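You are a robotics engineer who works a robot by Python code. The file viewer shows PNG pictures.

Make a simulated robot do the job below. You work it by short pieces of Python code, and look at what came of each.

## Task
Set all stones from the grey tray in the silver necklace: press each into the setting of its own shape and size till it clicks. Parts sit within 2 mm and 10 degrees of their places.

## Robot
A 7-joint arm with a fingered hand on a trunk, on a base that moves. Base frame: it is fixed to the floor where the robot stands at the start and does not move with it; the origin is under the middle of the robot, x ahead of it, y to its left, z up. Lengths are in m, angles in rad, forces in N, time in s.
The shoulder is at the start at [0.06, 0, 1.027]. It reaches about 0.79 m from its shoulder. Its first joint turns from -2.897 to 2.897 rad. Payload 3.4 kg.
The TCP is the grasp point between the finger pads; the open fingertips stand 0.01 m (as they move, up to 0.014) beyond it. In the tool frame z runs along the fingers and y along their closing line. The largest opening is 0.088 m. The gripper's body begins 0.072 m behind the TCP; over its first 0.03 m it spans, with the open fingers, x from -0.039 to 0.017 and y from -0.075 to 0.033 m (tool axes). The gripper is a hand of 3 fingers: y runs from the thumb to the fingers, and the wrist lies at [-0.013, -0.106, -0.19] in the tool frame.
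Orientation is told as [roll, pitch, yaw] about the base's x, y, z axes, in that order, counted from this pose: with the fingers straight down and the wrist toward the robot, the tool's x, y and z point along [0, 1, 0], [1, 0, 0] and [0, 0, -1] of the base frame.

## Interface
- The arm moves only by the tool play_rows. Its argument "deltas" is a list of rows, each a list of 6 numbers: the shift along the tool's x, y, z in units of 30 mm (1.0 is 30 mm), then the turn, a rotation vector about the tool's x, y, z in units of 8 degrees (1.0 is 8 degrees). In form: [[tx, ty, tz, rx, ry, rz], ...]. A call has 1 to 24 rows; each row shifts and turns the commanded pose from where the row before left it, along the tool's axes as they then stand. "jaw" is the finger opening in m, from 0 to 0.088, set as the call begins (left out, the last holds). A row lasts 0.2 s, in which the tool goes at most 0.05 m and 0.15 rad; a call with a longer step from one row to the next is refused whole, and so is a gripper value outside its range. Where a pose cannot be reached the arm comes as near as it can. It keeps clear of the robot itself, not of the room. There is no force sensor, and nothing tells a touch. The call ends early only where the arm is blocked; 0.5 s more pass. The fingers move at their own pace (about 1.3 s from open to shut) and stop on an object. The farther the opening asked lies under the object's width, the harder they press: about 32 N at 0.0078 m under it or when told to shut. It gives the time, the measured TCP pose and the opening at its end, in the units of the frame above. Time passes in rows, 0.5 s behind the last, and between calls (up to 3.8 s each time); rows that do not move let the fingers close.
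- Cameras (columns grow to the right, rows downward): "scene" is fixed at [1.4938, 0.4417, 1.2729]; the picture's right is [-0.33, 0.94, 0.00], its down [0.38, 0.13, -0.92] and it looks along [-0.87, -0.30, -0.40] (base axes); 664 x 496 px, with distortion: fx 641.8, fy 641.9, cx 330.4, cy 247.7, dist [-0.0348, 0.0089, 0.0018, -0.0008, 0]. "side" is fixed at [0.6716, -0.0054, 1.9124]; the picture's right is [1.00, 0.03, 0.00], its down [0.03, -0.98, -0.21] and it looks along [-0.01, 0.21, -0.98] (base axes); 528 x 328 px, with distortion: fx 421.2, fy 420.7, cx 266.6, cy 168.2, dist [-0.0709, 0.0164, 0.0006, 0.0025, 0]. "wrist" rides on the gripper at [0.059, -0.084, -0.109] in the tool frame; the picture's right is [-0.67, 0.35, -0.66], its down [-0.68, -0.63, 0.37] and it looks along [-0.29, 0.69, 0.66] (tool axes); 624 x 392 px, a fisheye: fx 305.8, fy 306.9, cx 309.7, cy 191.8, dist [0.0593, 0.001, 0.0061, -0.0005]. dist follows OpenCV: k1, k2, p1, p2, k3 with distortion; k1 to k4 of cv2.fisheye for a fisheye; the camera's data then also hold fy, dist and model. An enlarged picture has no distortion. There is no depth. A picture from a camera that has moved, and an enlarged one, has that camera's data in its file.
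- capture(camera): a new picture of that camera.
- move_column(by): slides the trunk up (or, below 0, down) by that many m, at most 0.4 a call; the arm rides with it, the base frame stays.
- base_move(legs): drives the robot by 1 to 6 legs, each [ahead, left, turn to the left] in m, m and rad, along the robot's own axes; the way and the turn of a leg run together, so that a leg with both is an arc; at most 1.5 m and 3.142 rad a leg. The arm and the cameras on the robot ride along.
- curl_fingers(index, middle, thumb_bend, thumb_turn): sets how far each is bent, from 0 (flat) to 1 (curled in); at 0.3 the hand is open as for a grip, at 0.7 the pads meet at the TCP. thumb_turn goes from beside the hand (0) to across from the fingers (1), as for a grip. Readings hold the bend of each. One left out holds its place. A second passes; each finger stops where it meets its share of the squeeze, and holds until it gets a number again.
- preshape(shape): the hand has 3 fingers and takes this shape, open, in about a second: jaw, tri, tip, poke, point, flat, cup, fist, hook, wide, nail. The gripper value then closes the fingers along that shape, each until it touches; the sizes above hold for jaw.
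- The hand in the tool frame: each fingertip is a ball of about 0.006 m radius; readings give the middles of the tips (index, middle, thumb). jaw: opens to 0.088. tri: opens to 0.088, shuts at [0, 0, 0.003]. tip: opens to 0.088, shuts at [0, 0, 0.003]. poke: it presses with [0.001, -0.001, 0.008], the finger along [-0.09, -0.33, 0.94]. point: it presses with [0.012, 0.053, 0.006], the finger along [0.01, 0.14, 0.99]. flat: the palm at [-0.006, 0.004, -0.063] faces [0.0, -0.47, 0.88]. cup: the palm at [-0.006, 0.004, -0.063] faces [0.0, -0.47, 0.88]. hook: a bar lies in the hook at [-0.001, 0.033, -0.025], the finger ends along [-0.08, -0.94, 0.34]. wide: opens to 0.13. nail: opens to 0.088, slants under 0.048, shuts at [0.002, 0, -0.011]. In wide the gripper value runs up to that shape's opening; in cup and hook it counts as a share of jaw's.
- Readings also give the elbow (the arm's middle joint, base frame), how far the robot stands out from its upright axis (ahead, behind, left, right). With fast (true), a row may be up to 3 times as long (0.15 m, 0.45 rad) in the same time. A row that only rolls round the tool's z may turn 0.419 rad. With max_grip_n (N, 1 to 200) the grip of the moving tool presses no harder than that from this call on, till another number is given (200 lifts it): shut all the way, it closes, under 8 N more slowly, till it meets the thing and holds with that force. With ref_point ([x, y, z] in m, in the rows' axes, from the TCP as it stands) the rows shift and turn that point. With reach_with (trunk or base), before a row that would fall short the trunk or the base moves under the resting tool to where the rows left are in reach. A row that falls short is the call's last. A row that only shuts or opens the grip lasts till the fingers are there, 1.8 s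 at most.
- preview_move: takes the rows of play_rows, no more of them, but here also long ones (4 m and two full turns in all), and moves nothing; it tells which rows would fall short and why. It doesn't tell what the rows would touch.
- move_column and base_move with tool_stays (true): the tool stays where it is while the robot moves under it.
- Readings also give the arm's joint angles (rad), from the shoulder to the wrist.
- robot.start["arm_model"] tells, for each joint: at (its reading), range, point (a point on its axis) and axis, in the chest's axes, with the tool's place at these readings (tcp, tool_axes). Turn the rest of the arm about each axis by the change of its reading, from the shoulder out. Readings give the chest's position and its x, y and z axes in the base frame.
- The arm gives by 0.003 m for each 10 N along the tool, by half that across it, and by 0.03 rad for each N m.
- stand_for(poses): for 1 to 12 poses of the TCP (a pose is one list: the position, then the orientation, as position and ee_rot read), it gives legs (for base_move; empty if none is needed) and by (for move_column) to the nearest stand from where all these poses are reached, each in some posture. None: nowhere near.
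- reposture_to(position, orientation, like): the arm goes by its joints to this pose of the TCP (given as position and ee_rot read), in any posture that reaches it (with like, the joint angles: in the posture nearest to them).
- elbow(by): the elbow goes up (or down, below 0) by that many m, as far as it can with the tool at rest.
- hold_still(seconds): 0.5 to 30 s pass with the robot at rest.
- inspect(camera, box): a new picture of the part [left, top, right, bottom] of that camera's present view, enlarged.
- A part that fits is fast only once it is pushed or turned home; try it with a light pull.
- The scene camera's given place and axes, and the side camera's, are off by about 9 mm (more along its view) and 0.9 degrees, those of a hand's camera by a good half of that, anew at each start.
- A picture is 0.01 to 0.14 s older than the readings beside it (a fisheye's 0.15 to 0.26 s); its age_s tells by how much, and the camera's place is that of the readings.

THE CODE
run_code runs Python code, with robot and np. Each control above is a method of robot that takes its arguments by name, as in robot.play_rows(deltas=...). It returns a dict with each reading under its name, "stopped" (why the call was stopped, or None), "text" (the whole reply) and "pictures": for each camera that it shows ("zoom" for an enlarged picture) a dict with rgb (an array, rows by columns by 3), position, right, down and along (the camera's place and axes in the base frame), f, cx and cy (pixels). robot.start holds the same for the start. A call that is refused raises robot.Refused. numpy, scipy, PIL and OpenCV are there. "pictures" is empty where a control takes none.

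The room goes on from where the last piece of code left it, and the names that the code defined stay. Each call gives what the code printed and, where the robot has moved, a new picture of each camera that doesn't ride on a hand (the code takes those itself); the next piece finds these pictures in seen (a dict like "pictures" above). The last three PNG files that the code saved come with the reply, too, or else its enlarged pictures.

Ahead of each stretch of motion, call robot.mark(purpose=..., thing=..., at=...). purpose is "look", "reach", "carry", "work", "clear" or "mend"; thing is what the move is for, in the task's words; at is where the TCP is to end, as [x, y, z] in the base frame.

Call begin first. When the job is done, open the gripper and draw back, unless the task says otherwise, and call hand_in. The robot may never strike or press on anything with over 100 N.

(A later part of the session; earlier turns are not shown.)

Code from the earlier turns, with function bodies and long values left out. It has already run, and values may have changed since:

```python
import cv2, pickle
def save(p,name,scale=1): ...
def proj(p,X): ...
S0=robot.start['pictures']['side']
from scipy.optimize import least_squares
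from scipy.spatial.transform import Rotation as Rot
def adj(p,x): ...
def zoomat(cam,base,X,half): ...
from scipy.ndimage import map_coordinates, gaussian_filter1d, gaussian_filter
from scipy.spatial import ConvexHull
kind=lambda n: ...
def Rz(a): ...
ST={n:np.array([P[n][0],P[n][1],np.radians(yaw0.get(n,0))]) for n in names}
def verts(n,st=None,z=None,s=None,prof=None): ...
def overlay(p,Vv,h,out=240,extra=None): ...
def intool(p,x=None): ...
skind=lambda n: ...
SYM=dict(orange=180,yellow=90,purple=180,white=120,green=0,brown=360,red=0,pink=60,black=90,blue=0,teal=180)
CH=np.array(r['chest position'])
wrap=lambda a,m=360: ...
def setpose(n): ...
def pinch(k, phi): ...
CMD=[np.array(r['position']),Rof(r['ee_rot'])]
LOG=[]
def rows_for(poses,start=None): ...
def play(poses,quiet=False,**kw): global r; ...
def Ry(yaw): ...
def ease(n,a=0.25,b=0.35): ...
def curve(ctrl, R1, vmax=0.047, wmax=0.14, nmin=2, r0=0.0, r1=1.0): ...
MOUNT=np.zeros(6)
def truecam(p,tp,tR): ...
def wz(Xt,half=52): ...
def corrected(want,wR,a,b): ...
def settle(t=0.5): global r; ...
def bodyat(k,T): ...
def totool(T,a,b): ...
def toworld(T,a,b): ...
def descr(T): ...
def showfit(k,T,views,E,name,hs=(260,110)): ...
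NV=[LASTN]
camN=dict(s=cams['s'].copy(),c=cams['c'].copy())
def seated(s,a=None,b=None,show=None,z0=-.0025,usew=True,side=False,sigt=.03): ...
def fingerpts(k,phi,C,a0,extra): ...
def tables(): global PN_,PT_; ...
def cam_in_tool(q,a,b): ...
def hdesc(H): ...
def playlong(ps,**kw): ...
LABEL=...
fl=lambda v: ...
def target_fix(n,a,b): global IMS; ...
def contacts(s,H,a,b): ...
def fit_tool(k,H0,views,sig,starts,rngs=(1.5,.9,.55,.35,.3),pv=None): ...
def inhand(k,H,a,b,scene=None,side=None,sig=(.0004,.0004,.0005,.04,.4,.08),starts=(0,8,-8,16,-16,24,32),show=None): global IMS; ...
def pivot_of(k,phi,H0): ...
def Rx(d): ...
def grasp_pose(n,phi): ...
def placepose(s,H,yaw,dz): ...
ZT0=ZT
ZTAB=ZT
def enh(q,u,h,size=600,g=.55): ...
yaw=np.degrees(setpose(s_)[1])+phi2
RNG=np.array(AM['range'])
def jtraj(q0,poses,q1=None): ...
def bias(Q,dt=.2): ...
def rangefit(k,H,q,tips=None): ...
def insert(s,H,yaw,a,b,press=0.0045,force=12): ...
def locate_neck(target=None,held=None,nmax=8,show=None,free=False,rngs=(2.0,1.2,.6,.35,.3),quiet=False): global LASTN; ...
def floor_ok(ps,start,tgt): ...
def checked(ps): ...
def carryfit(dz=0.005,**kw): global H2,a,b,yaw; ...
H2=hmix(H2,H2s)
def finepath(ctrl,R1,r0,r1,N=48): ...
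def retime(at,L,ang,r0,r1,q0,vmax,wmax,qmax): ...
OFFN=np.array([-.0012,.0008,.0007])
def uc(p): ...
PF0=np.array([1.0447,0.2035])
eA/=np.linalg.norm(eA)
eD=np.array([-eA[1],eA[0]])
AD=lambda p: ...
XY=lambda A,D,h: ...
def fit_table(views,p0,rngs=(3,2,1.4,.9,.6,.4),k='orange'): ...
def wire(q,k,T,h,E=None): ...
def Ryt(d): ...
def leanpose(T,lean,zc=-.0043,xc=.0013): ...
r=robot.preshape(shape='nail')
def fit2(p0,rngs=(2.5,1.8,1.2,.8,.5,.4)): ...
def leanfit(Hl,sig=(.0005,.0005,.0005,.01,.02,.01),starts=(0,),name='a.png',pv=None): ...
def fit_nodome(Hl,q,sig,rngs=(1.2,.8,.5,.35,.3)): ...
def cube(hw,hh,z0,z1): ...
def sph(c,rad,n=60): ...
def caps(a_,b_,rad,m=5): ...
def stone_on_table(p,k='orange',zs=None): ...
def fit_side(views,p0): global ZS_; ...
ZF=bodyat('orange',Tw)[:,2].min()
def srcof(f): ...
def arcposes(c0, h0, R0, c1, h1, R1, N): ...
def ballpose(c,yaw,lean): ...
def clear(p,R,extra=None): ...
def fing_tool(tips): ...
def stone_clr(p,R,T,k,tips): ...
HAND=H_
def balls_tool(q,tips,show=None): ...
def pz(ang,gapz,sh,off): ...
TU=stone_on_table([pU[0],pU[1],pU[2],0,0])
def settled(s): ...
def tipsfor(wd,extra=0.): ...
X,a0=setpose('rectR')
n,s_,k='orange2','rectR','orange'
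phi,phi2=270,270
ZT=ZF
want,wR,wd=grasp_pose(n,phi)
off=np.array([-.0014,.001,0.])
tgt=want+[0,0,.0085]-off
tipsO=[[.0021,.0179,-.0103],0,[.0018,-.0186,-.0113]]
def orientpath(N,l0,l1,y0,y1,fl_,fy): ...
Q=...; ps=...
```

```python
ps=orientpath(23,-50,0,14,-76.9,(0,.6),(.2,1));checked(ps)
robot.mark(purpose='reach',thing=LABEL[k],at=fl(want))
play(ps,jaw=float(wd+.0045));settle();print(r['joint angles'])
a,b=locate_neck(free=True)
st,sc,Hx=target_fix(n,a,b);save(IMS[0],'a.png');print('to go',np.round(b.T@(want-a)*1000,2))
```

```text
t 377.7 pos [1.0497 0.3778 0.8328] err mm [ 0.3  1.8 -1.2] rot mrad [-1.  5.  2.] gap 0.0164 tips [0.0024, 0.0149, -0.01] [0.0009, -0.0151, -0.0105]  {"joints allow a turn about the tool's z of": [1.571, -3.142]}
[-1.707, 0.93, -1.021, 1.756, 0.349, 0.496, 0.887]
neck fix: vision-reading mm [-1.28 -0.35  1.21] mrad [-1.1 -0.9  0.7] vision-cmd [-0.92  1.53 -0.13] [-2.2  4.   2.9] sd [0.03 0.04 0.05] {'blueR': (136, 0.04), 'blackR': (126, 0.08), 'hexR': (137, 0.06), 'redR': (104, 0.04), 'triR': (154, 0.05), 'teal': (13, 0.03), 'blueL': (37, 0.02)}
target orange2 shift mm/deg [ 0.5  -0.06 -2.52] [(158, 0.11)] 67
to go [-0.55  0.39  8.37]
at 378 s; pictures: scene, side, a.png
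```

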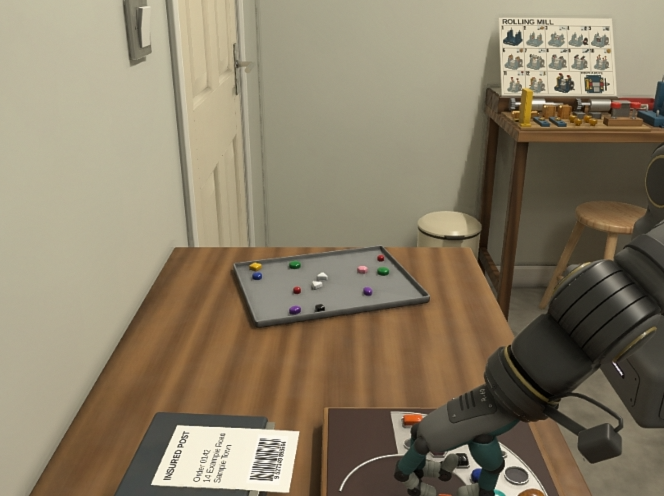

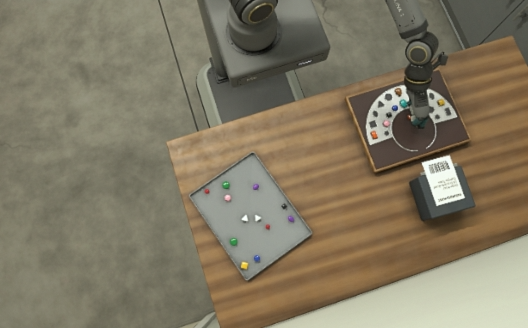

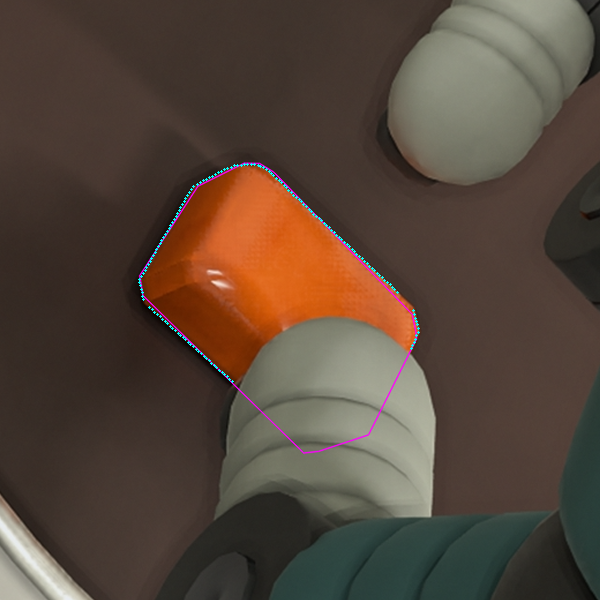

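```python
q_=intool(wz(Hx[0]+[0,0,-.004]),MOUNT);Hr,rs=rangefit(k,Hx,q_);print(hdesc(Hx),'|',hdesc(Hr),rs,descr(toworld(Hr,a,b)))
ST[n]=st;ST[n][2]+=np.radians(1.0)
want,wR,wd=grasp_pose(n,phi);tp_,tR_=corrected(want,wR,a,b);dz=CMD[0][2]-tp_[2]
play([(tp_+[0,0,dz*f],tR_) for f in(.7,.3,.06,0)]);settle()
a,b=locate_neck(free=True);st,sc,Hx=target_fix(n,a,b);print(hdesc(Hx));im0=IMS[0]
save(im0,'a.png')
```

```text
pivot mm [1.3  0.17 2.26] base z 6.76 roll -0.3 pitch 0.1 yaw 87.3 | pivot mm [0.87 0.98 3.52] base z 8.02 roll -0.3 pitch 0.0 yaw 86.2 [(108, 0.13)] base mm [1049.59  376.79  825.89] tilt(x,y) deg [-0.  0.] yaw 80.5
t 379.1 pos [1.0489 0.3772 0.8249] err mm [-0.5  1.7 -0.8] rot mrad [-2. -0.  5.] gap 0.0164 tips [0.0024, 0.0149, -0.01] [0.0009, -0.0151, -0.0105]  {"joints allow a turn about the tool's z of": [1.571, -3.142]}
neck fix: vision-reading mm [-0.49  0.08  0.6 ] mrad [-0.2  0.5  1.3] vision-cmd [-1.14  1.9  -0.17] [-2.5  0.4  6.2] sd [0.03 0.04 0.05] {'blueR': (117, 0.03), 'blackR': (126, 0.06), 'hexR': (147, 0.04), 'redR': (104, 0.04), 'triR': (158, 0.05), 'teal': (29, 0.02), 'blueL': (39, 0.03)}
target orange2 shift mm/deg [-0.13  0.28 -3.83] [(112, 0.11)] 46
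pivot mm [ 1.49 -0.28 -6.13] base z -1.63 roll 0.2 pitch 0.1 yaw 86.0
at 380 s; pictures: scene, side, a.png
```

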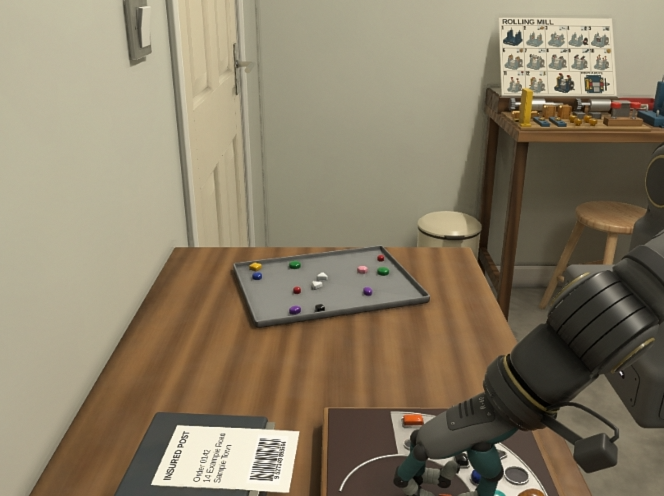

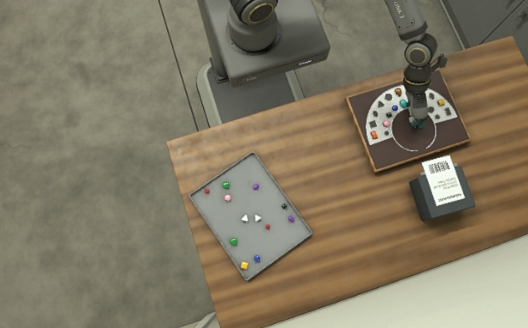

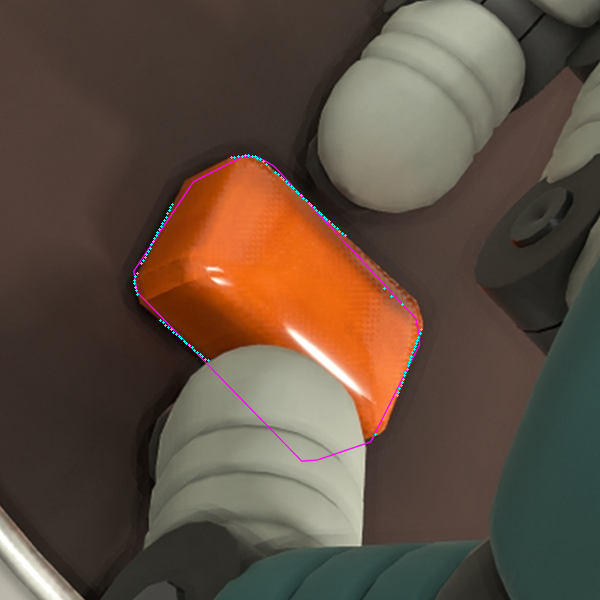

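```python
q_=intool(wz(Hx[0]+[0,0,-.004]),MOUNT);ims=[]
H00=totool((np.r_[ST[n][:2],ZF],TU[1]),a,b)
for sig in((.002,.002,.0002,.002,.002,.004),(.002,.002,.003,.002,.002,.1),(.002,.002,.003,.1,.1,.1)):
    H_,(sc,x,E,rs)=fit_tool(k,H00,[q_],sig,(0,),rngs=(1.5,1.2,.9,.7,.55,.4));print(hdesc(H_),rs,round(sc));ims.append(wire(q_,k,H_,200,E))
save(np.hstack(ims),'a.png')
```

```text
pivot mm [ 1.56  0.01 -6.29] base z -1.79 roll 0.2 pitch 0.1 yaw 91.5 [(193, 0.05)] 124
pivot mm [ 1.91 -0.64 -7.03] base z -2.53 roll 0.2 pitch 0.1 yaw 90.9 [(194, 0.05)] 137
pivot mm [ 1.88 -0.33 -6.83] base z -2.34 roll 2.0 pitch 3.7 yaw 90.9 [(194, 0.03)] 155
at 380 s; pictures: a.png
```

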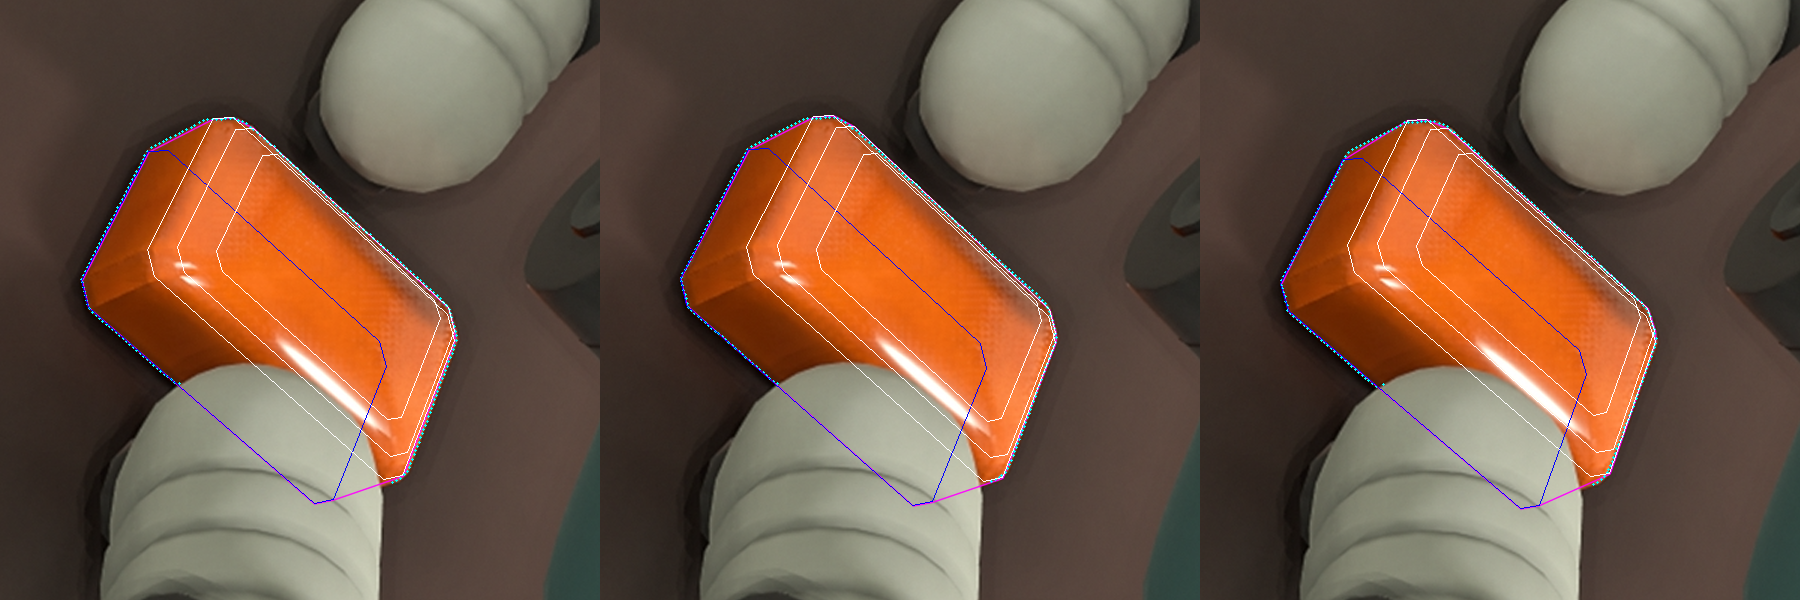

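```python
def target_fix(n,a,b):
    g=verts(n).mean(0)+[0,0,0];q=cam_in_tool(truecam(wz((g-a)@b),a,b),a,b);best=None
    for dy in((0,3,-3) if SYM[kind(n)] or kind(n)=='brown' else (0,)):
        Hs=totool((np.r_[ST[n][:2],ZT],Rz(ST[n][2]+np.radians(dy))),a,b)
        o=fit_tool(kind(n),Hs,[q],(.002,.002,.00005,.002,.002,.1),(0,),rngs=(1.5,1.1,.8,.55,.35,.3))
        if best is None or o[1][0]>best[1][0]: best=o
    Hn,(sc,x,E,rs)=best
    global IMS;IMS=showfit(kind(n),Hn,[(q,None)],E,None,[260])
    T=toworld(Hn,a,b);st=np.r_[T[0][:2],ST[n][2]+np.radians(wrap(np.degrees(np.arctan2(T[1][1,0],T[1][0,0])-ST[n][2])))]
    print('target',n,'shift mm/deg',np.round((st-ST[n])*[1000,1000,57.3],2),rs,round(sc));return st,sc,Hn
ST[n][2]=np.arctan2(TU[1][1,0],TU[1][0,0])
play([(CMD[0],CMD[1])],jaw=0.0,max_grip_n=6);settle();print(r['finger_gap'])
a,b=locate_neck(free=True);st,sc,H0=target_fix(n,a,b);print(hdesc(H0));im0=IMS[0];PVT=pivot_of(k,phi,H0);print(PVT)
robot.mark(purpose='carry',thing=LABEL[k],at=fl(setpose(s_)[0]))
play([(CMD[0]+[0,0,dz],CMD[1]) for dz in(.003,.010,.015)]);settle()
a,b=locate_neck(free=True,held=(k,H0))
H1=inhand(k,H0,a,b,scene=None,sig=(.001,.0005,.001,.1,.4,.08),starts=(0,10,-10),show=None)
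save(np.hstack([im0,IMS[0]]),'a.png')
```

```text
t 381.0 pos [1.049  0.3768 0.8251] err mm [-0.4  1.3 -0.6] rot mrad [-2. -0.  5.] gap 0.0065 tips [0.003, 0.0075, -0.0096] [0.0021, -0.0134, -0.0123]  {"joints allow a turn about the tool's z of": [1.571, -3.142]}
0.0064
neck fix: vision-reading mm [-0.51  0.07  0.7 ] mrad [-0.   0.   1.2] vision-cmd [-1.05  1.39  0.13] [-2.3 -0.1  6.2] sd [0.03 0.04 0.05] {'blueR': (121, 0.03), 'blackR': (126, 0.06), 'hexR': (148, 0.04), 'redR': (104, 0.04), 'triR': (148, 0.05), 'teal': (34, 0.04), 'blueL': (38, 0.02)}
target orange2 shift mm/deg [0.14 1.98 3.61] [(136, 0.04)] 94
pivot mm [ 2.13 -2.4  -5.84] base z -1.34 roll 0.2 pitch 0.1 yaw 94.9
[ 0.0014 -0.0024 -0.006 ]
t 382.5 pos [1.048  0.3755 0.8388] err mm [-1.4  0.  -1.9] rot mrad [-2. -0.  5.] gap 0.0062 tips [0.003, 0.0075, -0.0096] [0.0021, -0.0134, -0.0123]  {"joints allow a turn about the tool's z of": [1.571, -3.142]}
neck fix: vision-reading mm [-0.98 -0.31 -0.49] mrad [-0.1  0.8  1.4] vision-cmd [-1.52  1.22 -1.06] [-2.5  0.7  6.4] sd [0.03 0.04 0.06] {'blueR': (136, 0.04), 'blackR': (126, 0.08), 'hexR': (143, 0.06), 'redR': (104, 0.06), 'triR': (155, 0.04), 'blueL': (32, 0.01)}
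in hand: pivot mm [ 2.02 -2.43 -5.59] base z -1.11 roll 4.8 pitch 2.5 yaw 93.9 pivot shift [-0.09 -0.03  0.19] [(140, 0.03)] 108
at 383 s; pictures: scene, side, a.png
```

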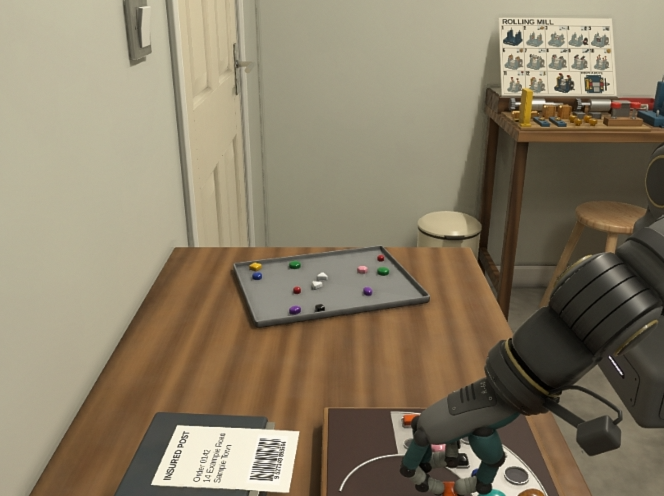

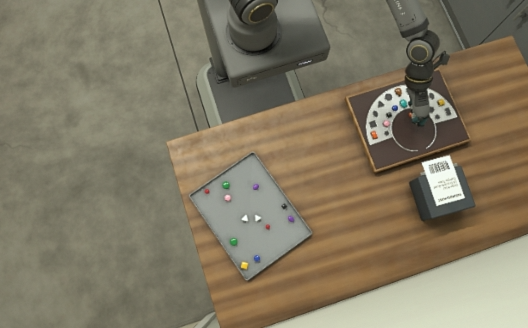

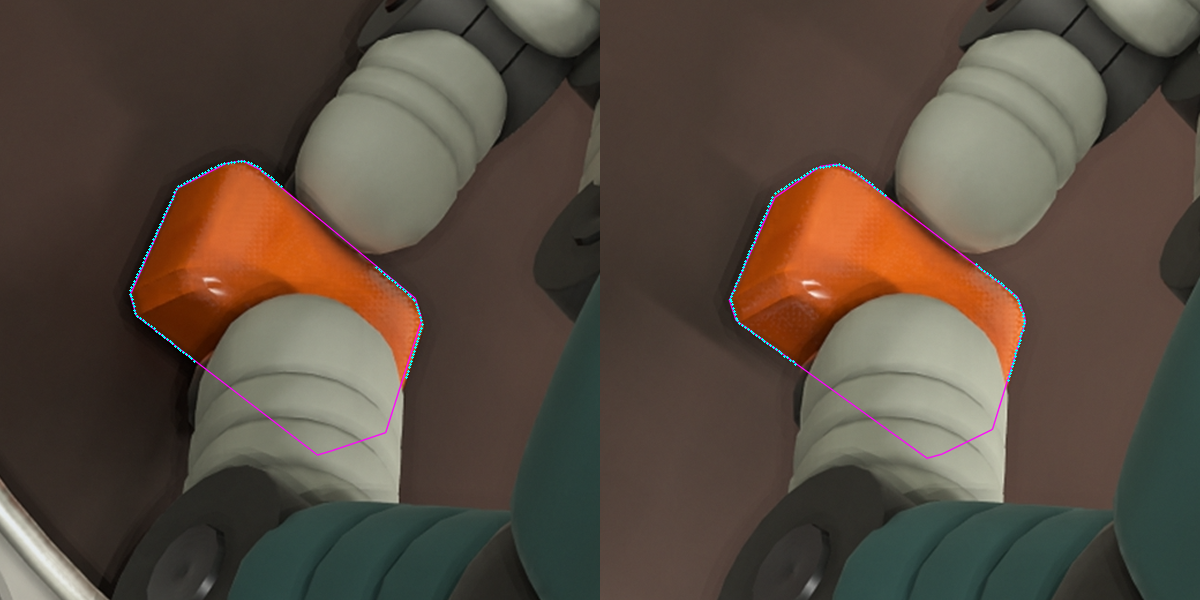

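```python
HANDs=HAND[::3]
def printer_clr(ps,start):
    m=1e9
    P=[start]+list(ps)
    for (p0,R0_),(p1,R1_) in zip(P[:-1],P[1:]):
        for p,R in(((p0+p1)/2,R1_),(p1,R1_)):
            W=HANDs@R.T+p;X_=np.c_[(W[:,:2]-PF0)@eA,(W[:,:2]-PF0)@eD,W[:,2]-ZTAB]
            for lo,hi in(([0,-.11,0],[.117,.009,.0755]),([.019,0,.073],[.097,.034,.0755])):
                m=min(m,np.linalg.norm(np.maximum(0,np.maximum(np.array(lo)-X_,X_-np.array(hi))),axis=1).min())
    return m*1000
def route(tgt,wR,h0,h1,vmax=.045,wmax=.135,qmax=.2,verbose=True,nmax=24,held=False,buls=(0,.04,.08,.16,-.04,-.08)):
    q0=np.array(r['joint angles']);cands=[];p0=CMD[0];dist=np.linalg.norm(tgt-p0)
    out=(p0+tgt)/2-CH;out[2]=0;out/=np.linalg.norm(out)
    for bul in buls:
        if abs(bul)>dist*.4: continue
        for r0,r1 in((.02,.96),(.02,.7),(.25,.97)):
            for up in(0,.01,.02,.035,.05):
                m=(p0+tgt)/2+out*bul;m[2]=max(p0[2]+h0*.6,tgt[2]+h1)+up
                at,L,ang=finepath([p0+[0,0,h0+up],m,tgt+[0,0,h1+up],tgt+[0,0,h1*.55],tgt],wR,r0,r1)
                if floor_ok([at(x) for x in ease(20)],p0,tgt): break
            else: continue
            ps,Q=retime(at,L,ang,r0,r1,q0,vmax,wmax,qmax)
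            P=np.array([p0]+[p for p,_ in ps]);Rs=[CMD[1]]+[R for _,R in ps]
            if np.linalg.norm(np.diff(P,axis=0),axis=1).max()>.0495 or max(Rot.from_matrix(A@B.T).magnitude() for A,B in zip(Rs[1:],Rs[:-1]))>.149 or not floor_ok(ps,p0,tgt): continue
            pc=printer_clr(ps,(p0,CMD[1]))
            if pc<28: continue
            Bc=np.cumsum(bias(jtraj(q0,ps)),0);bz,bx=max(0,Bc[:,2].max()),np.abs(Bc[:,0]).max()
            mg=np.minimum(Q-RNG[:,0],RNG[:,1]-Q).min();c=len(ps)*.25+np.abs(np.diff(Q,axis=0)).sum()*.15+max(0,.2-mg)*30+abs(bul)*2+(50 if len(ps)>nmax else 0)+held*(8*bz+12*bx)
            cands.append((c,ps,Q,bul,r0,r1,mg,pc,Bc))
    c,ps,Q,bul,r0,r1,mg,pc,Bc=min(cands,key=lambda t:t[0])
    if verbose: print('route',len(ps),'rows bulge',bul,'turn',r0,r1,'top',round(max(p[2] for p,_ in ps),3),'max joint step',np.abs(np.diff(jtraj(q0,ps),axis=0)).max().round(2),'margin',round(mg,2),'end',np.round(Q[-1],2),'printer',round(pc),'bias',Bc[-1].round(2),'zmax',Bc[:,2].max().round(2),'xrange',Bc[:,0].min().round(2),Bc[:,0].max().round(2))
    return ps
def carry(n,s,phi2,H,dz=0.005,vmax=.042,wmax=.125,qmax=.16,force=None,dry=False,nmax=24):
    k=kind(n);yaw=np.degrees(setpose(s)[1])+phi2;want,wR=placepose(s,H,yaw,dz);tgt=want-OFFN
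    ps=route(tgt,wR,.025,.03,vmax=vmax,wmax=wmax,qmax=qmax,held=True,nmax=nmax);checked(ps)
    if dry: return ps
    assert len(ps)<=nmax
    robot.mark(purpose='carry',thing=LABEL[k],at=fl(want-[0,0,dz+.002]))
    playlong(ps,**(dict(max_grip_n=force) if force else {}));settle()
    a,b=locate_neck(held=(k,H),free=True);NV.append(LASTN);print('gap',r['finger_gap'],'joints',r['joint angles'])
    return a,b,yaw
ZT=ZT0
ps=carry(n,s_,phi2,H1,dry=True);print(np.round([p for p,_ in ps],3)[::2])
```

```text
route 18 rows bulge 0 turn 0.02 0.96 top 0.86 max joint step 0.15 margin 0.79 end [-0.46  0.96  0.43  1.22  0.23  0.58 -1.03] printer 78 bias [ 0.04 -0.07  0.33] zmax 0.33 xrange -0.03 0.04
[[1.05  0.376 0.844]
 [1.059 0.377 0.854]
 [1.075 0.38  0.859]
 [1.092 0.384 0.86 ]
 [1.107 0.387 0.86 ]
 [1.123 0.39  0.859]
 [1.139 0.393 0.855]
 [1.152 0.395 0.846]
 [1.155 0.396 0.836]]
at 383 s; pictures: scene, side
```

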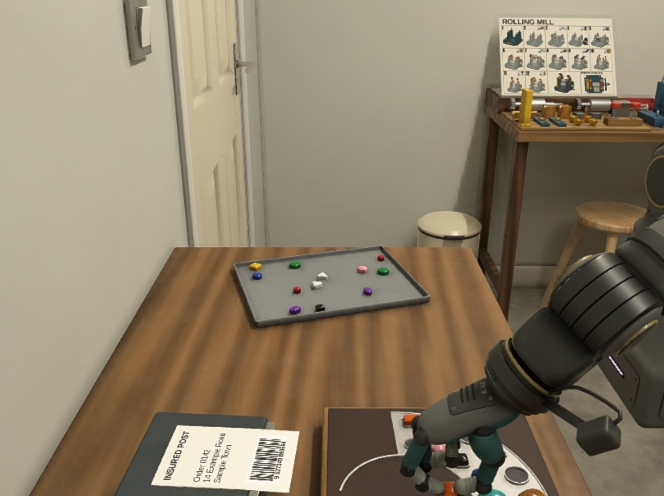

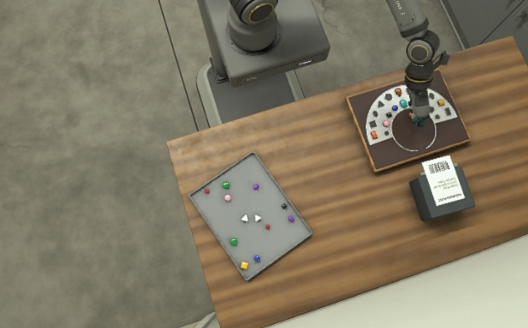

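```python
carryfit(wmax=.092,qmax=.118)
```

```text
route 22 rows bulge 0 turn 0.02 0.96 top 0.86 max joint step 0.12 margin 0.79 end [-0.46  0.96  0.43  1.22  0.23  0.58 -1.03] printer 77 bias [ 0.03 -0.06  0.26] zmax 0.26 xrange -0.02 0.03
t 387.7 pos [1.1544 0.3977 0.8309] err mm [-0.6  1.8 -1.6] rot mrad [ 6.  5. -4.] gap 0.0061 tips [0.0029, 0.0062, -0.0097] [0.0024, -0.0129, -0.0111]  {"joints allow a turn about the tool's z of": [2.094, -0.524]}
neck fix: vision-reading mm [-0.96 -0.27  0.82] mrad [-0.8 -2.3  3.3] vision-cmd [-1.65  1.59 -0.87] [ 5.1  2.5 -1.5] sd [0.02 0.04 0.07] {'rectR': (30, 0.09), 'redR': (65, 0.08), 'hexR': (148, 0.04), 'ovalR': (131, 0.06), 'blackR': (129, 0.08), 'triR': (136, 0.03), 'blueR': (184, 0.06), 'sqR': (40, 0.08)}
gap 0.0061 joints [-0.435, 0.965, 0.468, 1.229, 0.19, 0.572, -1.009]
in hand: pivot mm [ 2.43 -2.8  -5.12] base z -0.63 roll 4.4 pitch -2.4 yaw 91.1 pivot shift [ 0.41 -0.43  0.48] [(134, 0.04)] 98
stone vs rectR (tool x,y; height) mm [ 1.34 -0.45  3.  ] yaw -2.9
at 388 s; pictures: scene, side, a.png
```

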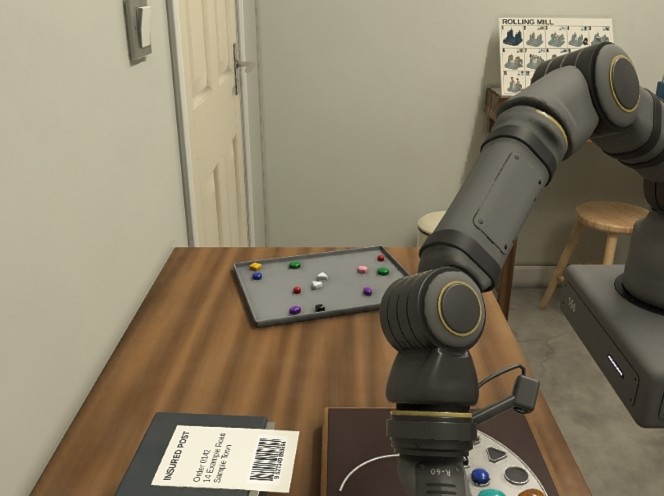

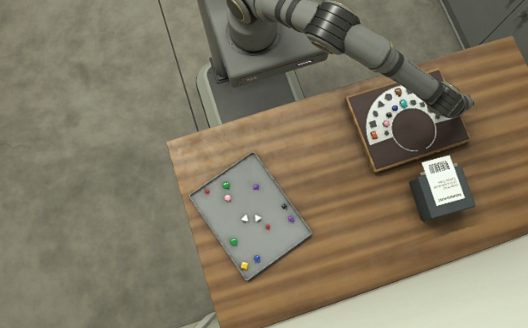

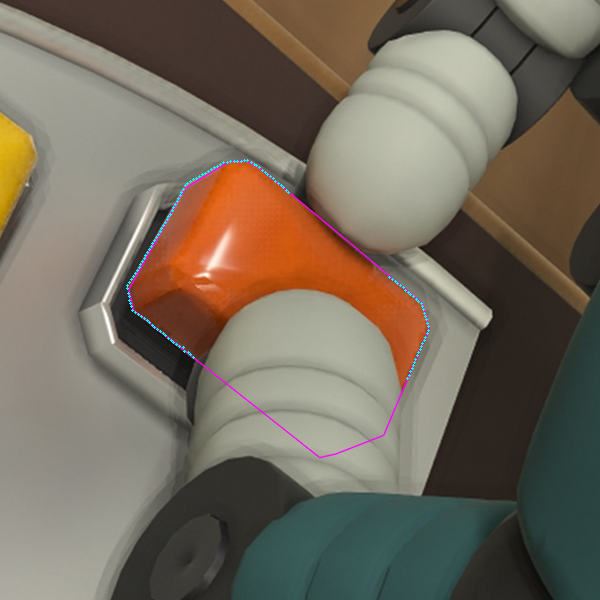

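```python
a,b=insert(s_,H2,yaw,a,b,press=0.0045,force=12)
x=seated(s_,a,b,show='a.png',z0=-.002)
```

```text
t 389.8 pos [1.156  0.396  0.8254] err mm [0.1 1.1 2.5] rot mrad [ 2.  1. -2.] gap 0.0059 tips [0.0071, 0.0066, -0.0091] [0.0014, -0.0129, -0.0121]  {"joints allow a turn about the tool's z of": [2.094, -0.524]}
neck fix: vision-reading mm [-1.55  0.72  1.39] mrad [-0.   0.6 -0. ] vision-cmd [-1.42  1.68  3.79] [ 1.5  1.2 -1.5] sd [0.02 0.04 0.08] {'rectR': (1, 0.12), 'redR': (60, 0.03), 'hexR': (136, 0.06), 'ovalR': (135, 0.03), 'blackR': (126, 0.06), 'triR': (136, 0.04), 'blueR': (184, 0.05), 'sqR': (42, 0.08)}
TCP over rim -2.64 err in tool [ 0.    0.25 -0.15] 0.006
seated rectR mm [ 0.  -0.   0.5] rot deg [ 0.  0. -0.] [(17, 0.1)]
at 390 s; pictures: scene, side, a.png
```

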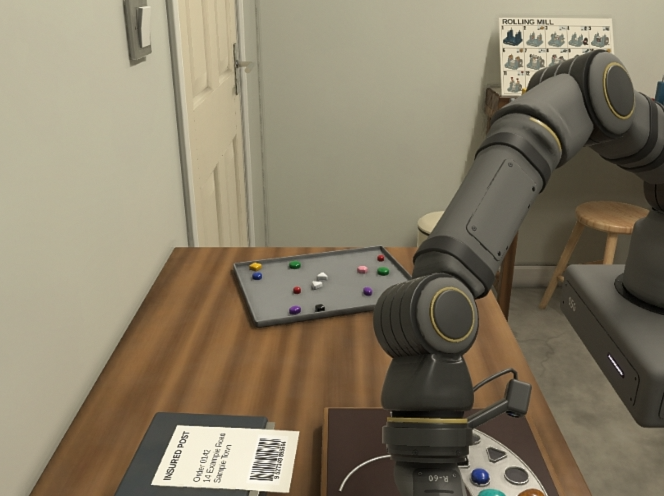

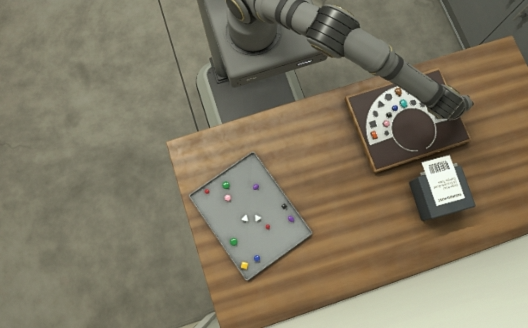

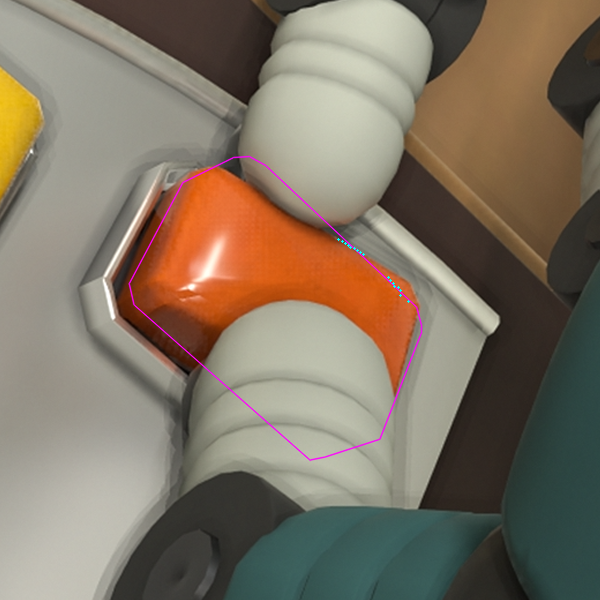

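```python
Hs=totool(settled(s_),a,b);q_=intool(wz(Hs[0]+[0,0,-.004]),MOUNT);res_=[]
for st_ in(0,6,12,18,-6):
    H_,(sc,x,E,rs)=fit_tool(k,Hs,[q_],(.0004,.0003,.002,.05,.4,.04),(st_,),rngs=(1.5,1.2,.9,.7,.55,.4),pv=Hs[0]+[.0095,0,0]);res_.append((sc,H_,E));T_=toworld(H_,a,b)
    print(st_,hdesc(H_),rs,round(sc),'centre vs setting',np.round(b.T@(T_[0]-setpose(s_)[0])*[1000,1000,-1000],2))
sc,H3,E=max(res_,key=lambda t:t[0]);contacts(s_,H3,a,b)
qs2=adj(zoomat('side',adj(S0,camN['s']),setpose(s_)[0],(44,27)),camN['s'])
save(np.hstack([wire(q_,k,H3,230,E),overlay(q_,bodyat(k,Hs),230,600),wire(qs2,k,toworld(H3,a,b),60)]),'a.png')
```

```text
0 pivot mm [ 2.58 -3.44 -6.89] base z -2.40 roll -2.4 pitch -1.7 yaw 88.8 [(78, 0.07)] 35 centre vs setting [ 0.29 -0.33 -0.26]
6 pivot mm [ 3.29 -3.01 -7.29] base z -2.87 roll 10.8 pitch -0.1 yaw 91.0 [(122, 0.1)] 55 centre vs setting [-0.03 -0.02  0.21]
12 pivot mm [ 3.29 -2.99 -7.26] base z -2.84 roll 11.0 pitch 0.0 yaw 91.1 [(122, 0.1)] 53 centre vs setting [-0.05 -0.01  0.18]
18 pivot mm [ 3.34 -2.98 -7.2 ] base z -2.80 roll 12.3 pitch 0.3 yaw 91.0 [(121, 0.1)] 51 centre vs setting [-0.1  -0.02  0.14]
-6 pivot mm [ 1.86 -2.83 -4.54] base z -0.12 roll -10.2 pitch 0.7 yaw 91.5 [(65, 0.08)] 28 centre vs setting [ 0.17  0.1  -2.54]
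[ 9.47 -4.99 -1.61] outside by -0.14
[ 8.43 -6.01 -1.41] outside by 0.01
[-8.7  -5.7   1.86] outside by 0.03
[-9.71 -4.64  2.05] outside by -0.09
[-9.54  4.95  2.03] outside by -0.12
[-8.5   5.97  1.83] outside by -0.03
[ 8.64  5.66 -1.44] outside by -0.01
[ 9.64  4.6  -1.63] outside by -0.16
at 390 s; pictures: a.png
```

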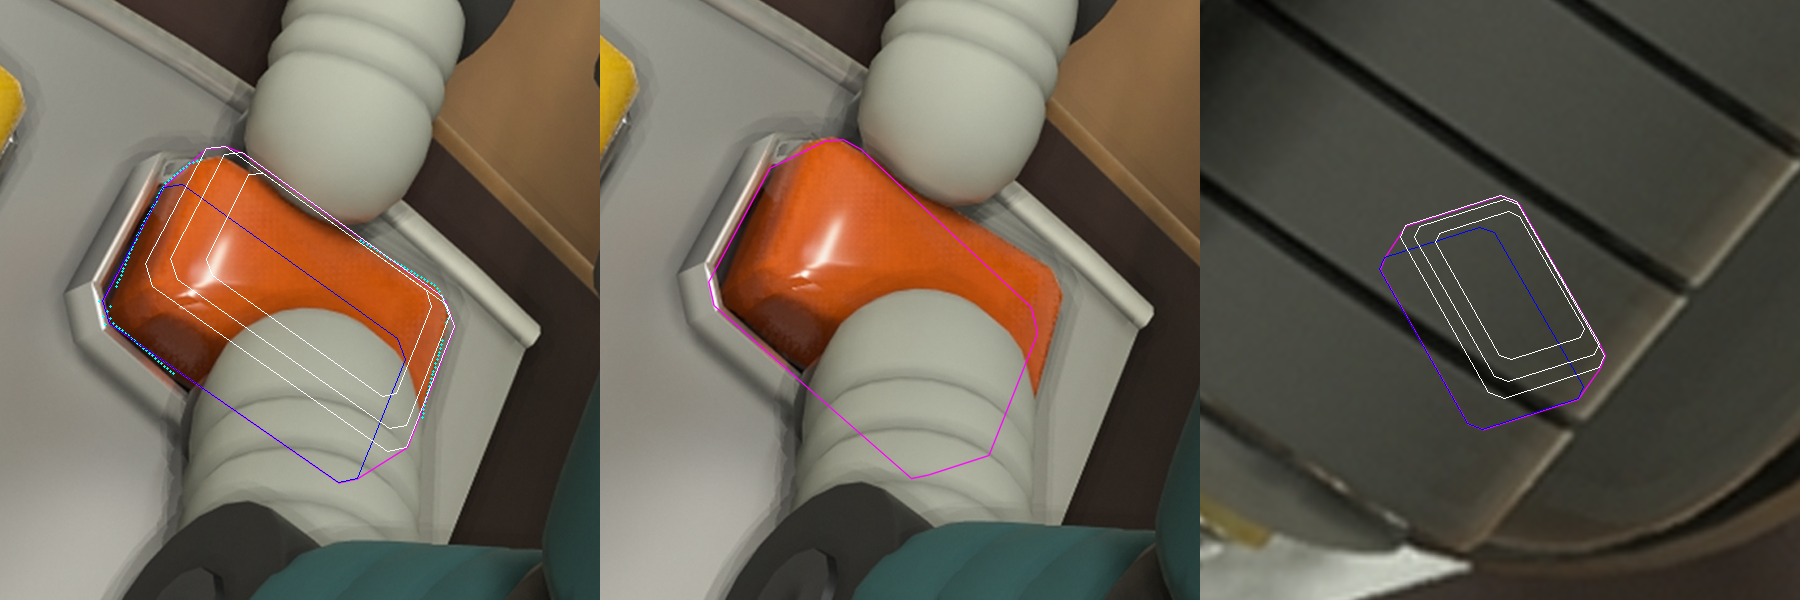

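```python
res_=[]
for st_ in(4,7,10):
  for dx in(0,-.0007,-.0014):
    Hs2=(Hs[0]+[dx,0,0],Hs[1])
    H_,(sc,x,E,rs)=fit_tool(k,Hs2,[q_],(.0015,.0003,.001,.04,.4,.04),(st_,),rngs=(.9,.7,.55,.4,.3),pv=Hs2[0]+[.0095,0,0]);res_.append((sc,H_,E));T_=toworld(H_,a,b)
    print(st_,dx,hdesc(H_),rs,round(sc),'centre vs setting',np.round(b.T@(T_[0]-setpose(s_)[0])*[1000,1000,-1000],2))
sc,H3,E=max(res_,key=lambda t:t[0]);contacts(s_,H3,a,b)
u_=proj(q_,Hs[0]+[0,0,-.004])[0]
save(np.hstack([cv2.resize(wire(q_,k,H3,190,E),(900,900)),enh(q_,u_,190,900,.8)]),'a.png')
```

```text
4 0 pivot mm [ 3.25 -2.91 -7.1 ] base z -2.69 roll 11.8 pitch 0.4 yaw 91.0 [(112, 0.08)] 54 centre vs setting [-0.15  0.04  0.04]
4 -0.0007 pivot mm [ 3.28 -2.9  -6.71] base z -2.40 roll 16.6 pitch 0.5 yaw 91.5 [(119, 0.09)] 57 centre vs setting [-0.49  0.04 -0.26]
4 -0.0014 pivot mm [ 2.65 -2.87 -6.11] base z -1.67 roll 9.8 pitch -0.1 yaw 91.8 [(92, 0.07)] 48 centre vs setting [-0.6   0.12 -0.98]
7 0 pivot mm [ 3.32 -2.93 -7.03] base z -2.66 roll 13.8 pitch 0.2 yaw 91.1 [(108, 0.08)] 56 centre vs setting [-0.24  0.04  0.  ]
7 -0.0007 pivot mm [ 3.28 -2.88 -7.01] base z -2.63 roll 13.3 pitch 0.2 yaw 91.2 [(107, 0.08)] 55 centre vs setting [-0.23  0.09 -0.02]
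7 -0.0014 pivot mm [ 3.1  -2.9  -6.97] base z -2.53 roll 9.8 pitch 0.3 yaw 90.9 [(96, 0.08)] 48 centre vs setting [-0.15  0.06 -0.12]
10 0 pivot mm [ 3.31 -2.91 -7.  ] base z -2.63 roll 13.9 pitch 0.1 yaw 91.1 [(107, 0.08)] 56 centre vs setting [-0.25  0.06 -0.02]
10 -0.0007 pivot mm [ 3.28 -2.86 -6.97] base z -2.60 roll 13.5 pitch 0.3 yaw 91.2 [(106, 0.08)] 55 centre vs setting [-0.26  0.1  -0.06]
10 -0.0014 pivot mm [ 3.27 -2.87 -6.7 ] base z -2.39 roll 16.5 pitch 0.6 yaw 91.6 [(119, 0.08)] 58 centre vs setting [-0.49  0.07 -0.27]
[ 8.76 -4.99 -2.95] outside by -0.64
[ 7.74 -6.   -2.64] outside by 0.01
[-8.99 -5.53  2.3 ] outside by 0.01
[-9.96 -4.46  2.58] outside by 0.10
[-9.74  5.13  2.41] outside by 0.15
[-8.72  6.14  2.1 ] outside by 0.17
[ 8.01  5.66 -2.84] outside by -0.01
[ 8.98  4.6  -3.12] outside by -0.64
at 390 s; pictures: a.png
```

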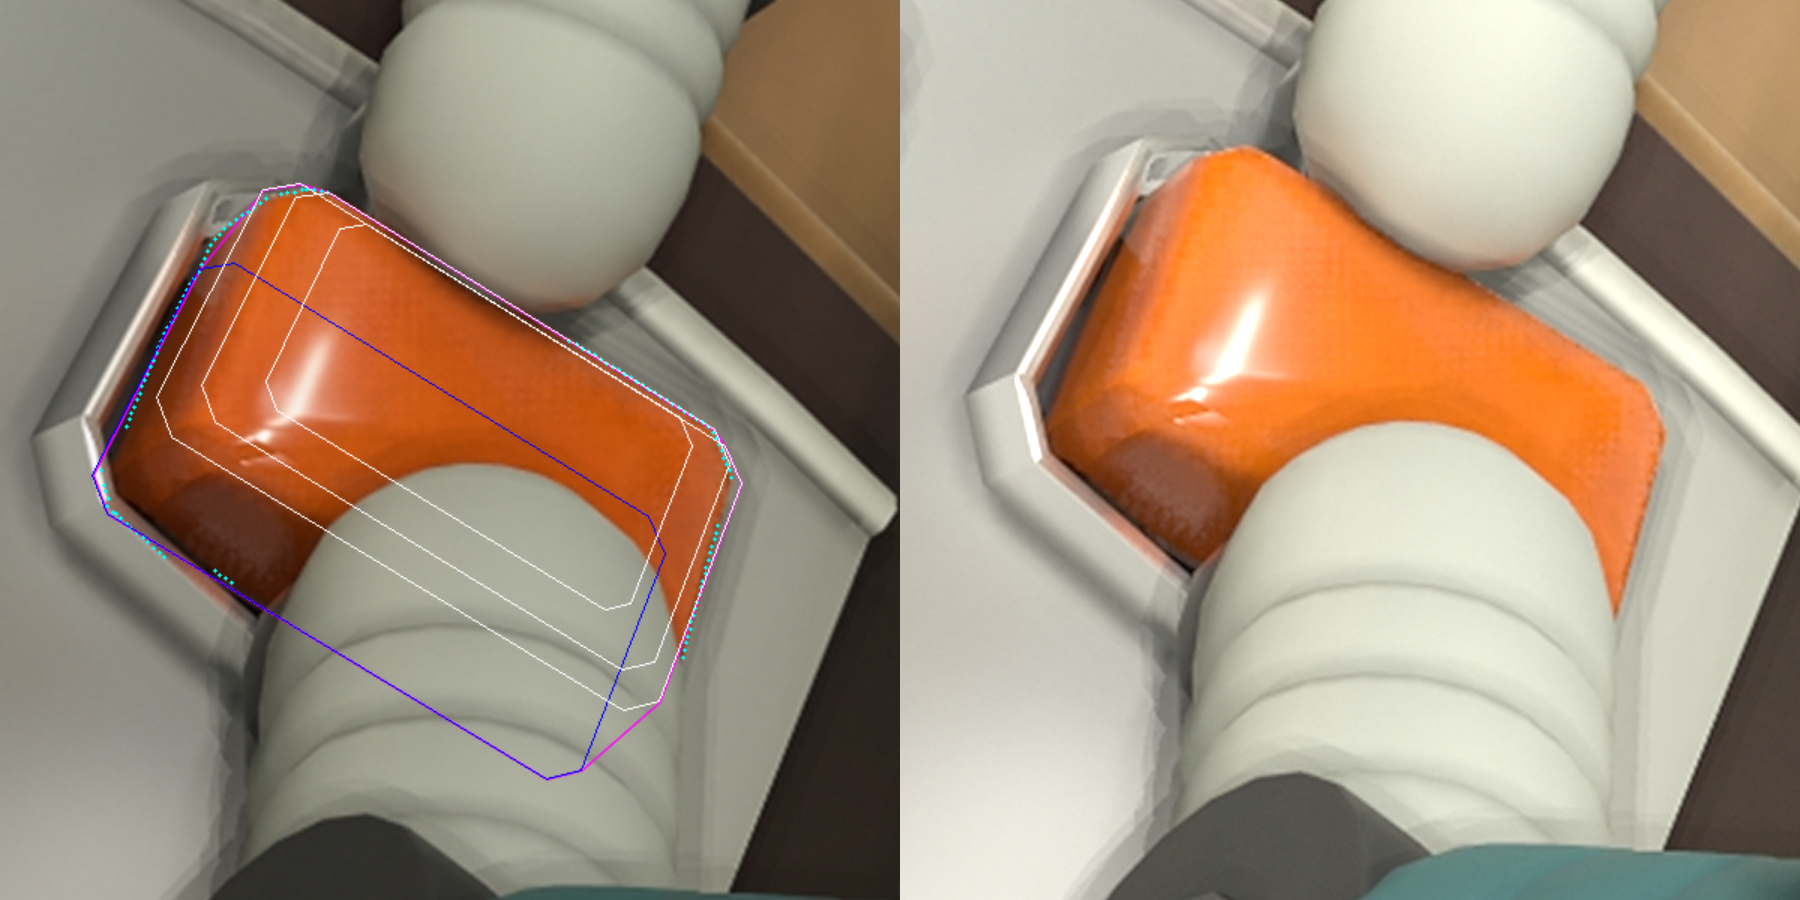

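```python
def colour_contour(q,c,h=200):
    im=q['rgb'].astype(float);sat=(im[...,0]-im[...,2])/(im.sum(2)+25);m=(gaussian_filter(sat,.8)>.30).astype(np.uint8)
    nl,lb,stt,cc=cv2.connectedComponentsWithStats(m);j=lb[int(c[1]),int(c[0])];ct=max(cv2.findContours((lb==j).astype(np.uint8),cv2.RETR_EXTERNAL,cv2.CHAIN_APPROX_NONE)[0],key=len)[:,0].astype(float)
    return ct
ct=colour_contour(q_,u_+[-20,-20]);pc_=(ct-u_+190)*900/380
keepm=~((pc_[:,0]>385)&(pc_[:,0]<580)&(pc_[:,1]<300))&~((pc_[:,1]>415)&(pc_[:,0]>150)&(pc_[:,0]<715))&(pc_[:,1]<600)
cp=ct[keepm][::2]
def hulld(uv,P):
    eq=ConvexHull(uv).equations;return (P@eq[:,:2].T+eq[:,2]).max(1)
ppm=q_['f']/((Hs[0]-q_['position'])@q_['along'])/1000
def Tx(x): return Hs[0]+x[:3]/1000,Rot.from_rotvec(np.radians(x[3:])).as_matrix()@Hs[1]
res_=[]
for x0 in([-1,0,-1,0,-7,0],[0,0,-2,0,-13,0],[-1,0,-2,5,-7,5],[-1,0,-2,-5,-7,-5]):
    so=least_squares(lambda x:np.r_[(hulld(proj(q_,bodyat(k,Tx(x))),cp)+.5)/ppm/.08*.4,(x-[0,0,-1.5,0,0,0])/[3,.7,2,10,20,10]],np.array(x0,float),loss='soft_l1');res_.append((so.cost,so.x));print(round(so.cost,1),so.x.round(2))
x=min(res_,key=lambda t:t[0])[1];H3=Tx(x);print(hdesc(H3));contacts(s_,H3,a,b)
im=cv2.resize(wire(q_,k,H3,190),(900,900));uu=proj(q_,bodyat(k,H3).mean(0))[0]
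for p in (cp-uu+190)*900/380: cv2.circle(im,(int(p[0]),int(p[1])),2,(0,255,255),-1)
save(im,'a.png')
```

```text
112.9 [ -0.98   0.54  -0.92  10.31 -14.59  -1.32]
112.9 [ -0.98   0.57  -0.9    9.58 -14.26  -1.56]
112.9 [ -0.98   0.55  -0.91  10.08 -14.45  -1.38]
112.9 [ -0.98   0.55  -0.91  10.08 -14.45  -1.38]
pivot mm [ 2.62 -1.66 -5.71] base z -1.42 roll 14.3 pitch 9.8 yaw 93.8
[ 8.38 -4.79 -2.7 ] outside by -1.04
[ 7.36 -5.75 -2.26] outside by -0.23
[-9.55 -4.63  1.9 ] outside by -0.21
[-10.53  -3.54   1.96] outside by 0.69
[-10.34   5.9    0.22] outside by 1.12
[-9.31  6.85 -0.21] outside by 1.10
[ 7.6   5.73 -4.38] outside by 0.04
[ 8.58  4.64 -4.44] outside by -0.90
at 390 s; pictures: a.png
```

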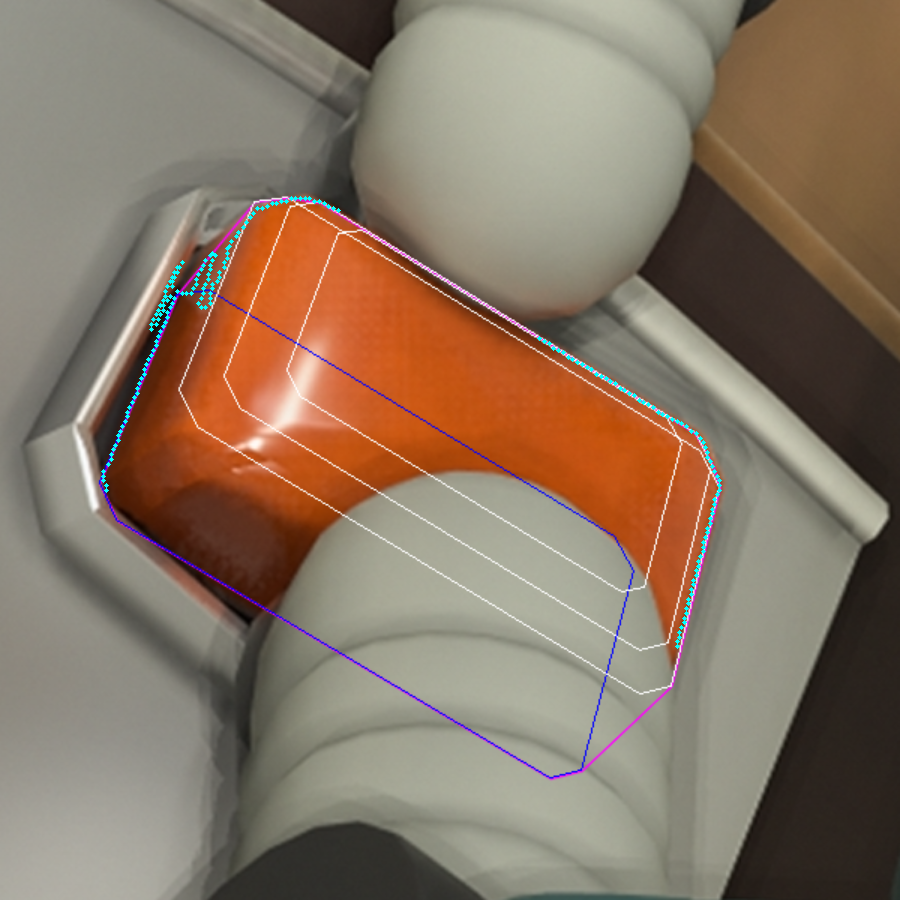

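```python
pre=(a-CMD[0])[2]+.0006;xd=b[:,0]*[1,1,0];p0=CMD[0].copy()
robot.mark(purpose='mend',thing='ease the orange stone into its setting',at=fl(a+xd*.0013))
play([(p0+[0,0,pre*.7],CMD[1]),(p0+[0,0,pre+.0003]+xd*.0004,CMD[1]),(p0+[0,0,pre+.0003]+xd*.0013,CMD[1])]);settle()
a,b=locate_neck(held=(k,H3));print('TCP over rim',(a-setpose(s_)[0])[2]*1000)
Hs=totool(settled(s_),a,b);q_=intool(wz(Hs[0]+[0,0,-.004]),MOUNT);u_=proj(q_,Hs[0]+[0,0,-.004])[0]
print(hdesc(Hs))
save(np.hstack([overlay(q_,bodyat(k,Hs),190,800),enh(q_,u_,190,800,.8)]),'a.png')
```

```text
t 391.4 pos [1.1559 0.3978 0.8267] err mm [ 0.5  1.6 -0.9] rot mrad [1. 3. 0.] gap 0.0043 tips [0.0034, 0.0062, -0.0102] [0.0063, -0.0134, -0.0111]  {"joints allow a turn about the tool's z of": [2.094, -0.524]}
neck fix: vision-reading mm [-1.61 -0.23  0.78] mrad [0.4 1.2 1.8] vision-cmd [-1.65  1.19 -0.12] [1.  4.6 2.2] sd [0.02 0.04 0.07] {'rectR': (10, 0.12), 'redR': (64, 0.03), 'hexR': (143, 0.05), 'ovalR': (134, 0.03), 'blackR': (126, 0.07), 'triR': (136, 0.05), 'blueR': (184, 0.06), 'sqR': (39, 0.07)}
TCP over rim -1.8610317168343826
pivot mm [ 1.57 -2.61 -4.21] base z 0.29 roll -0.2 pitch -0.2 yaw 90.9
at 392 s; pictures: scene, side, a.png
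```

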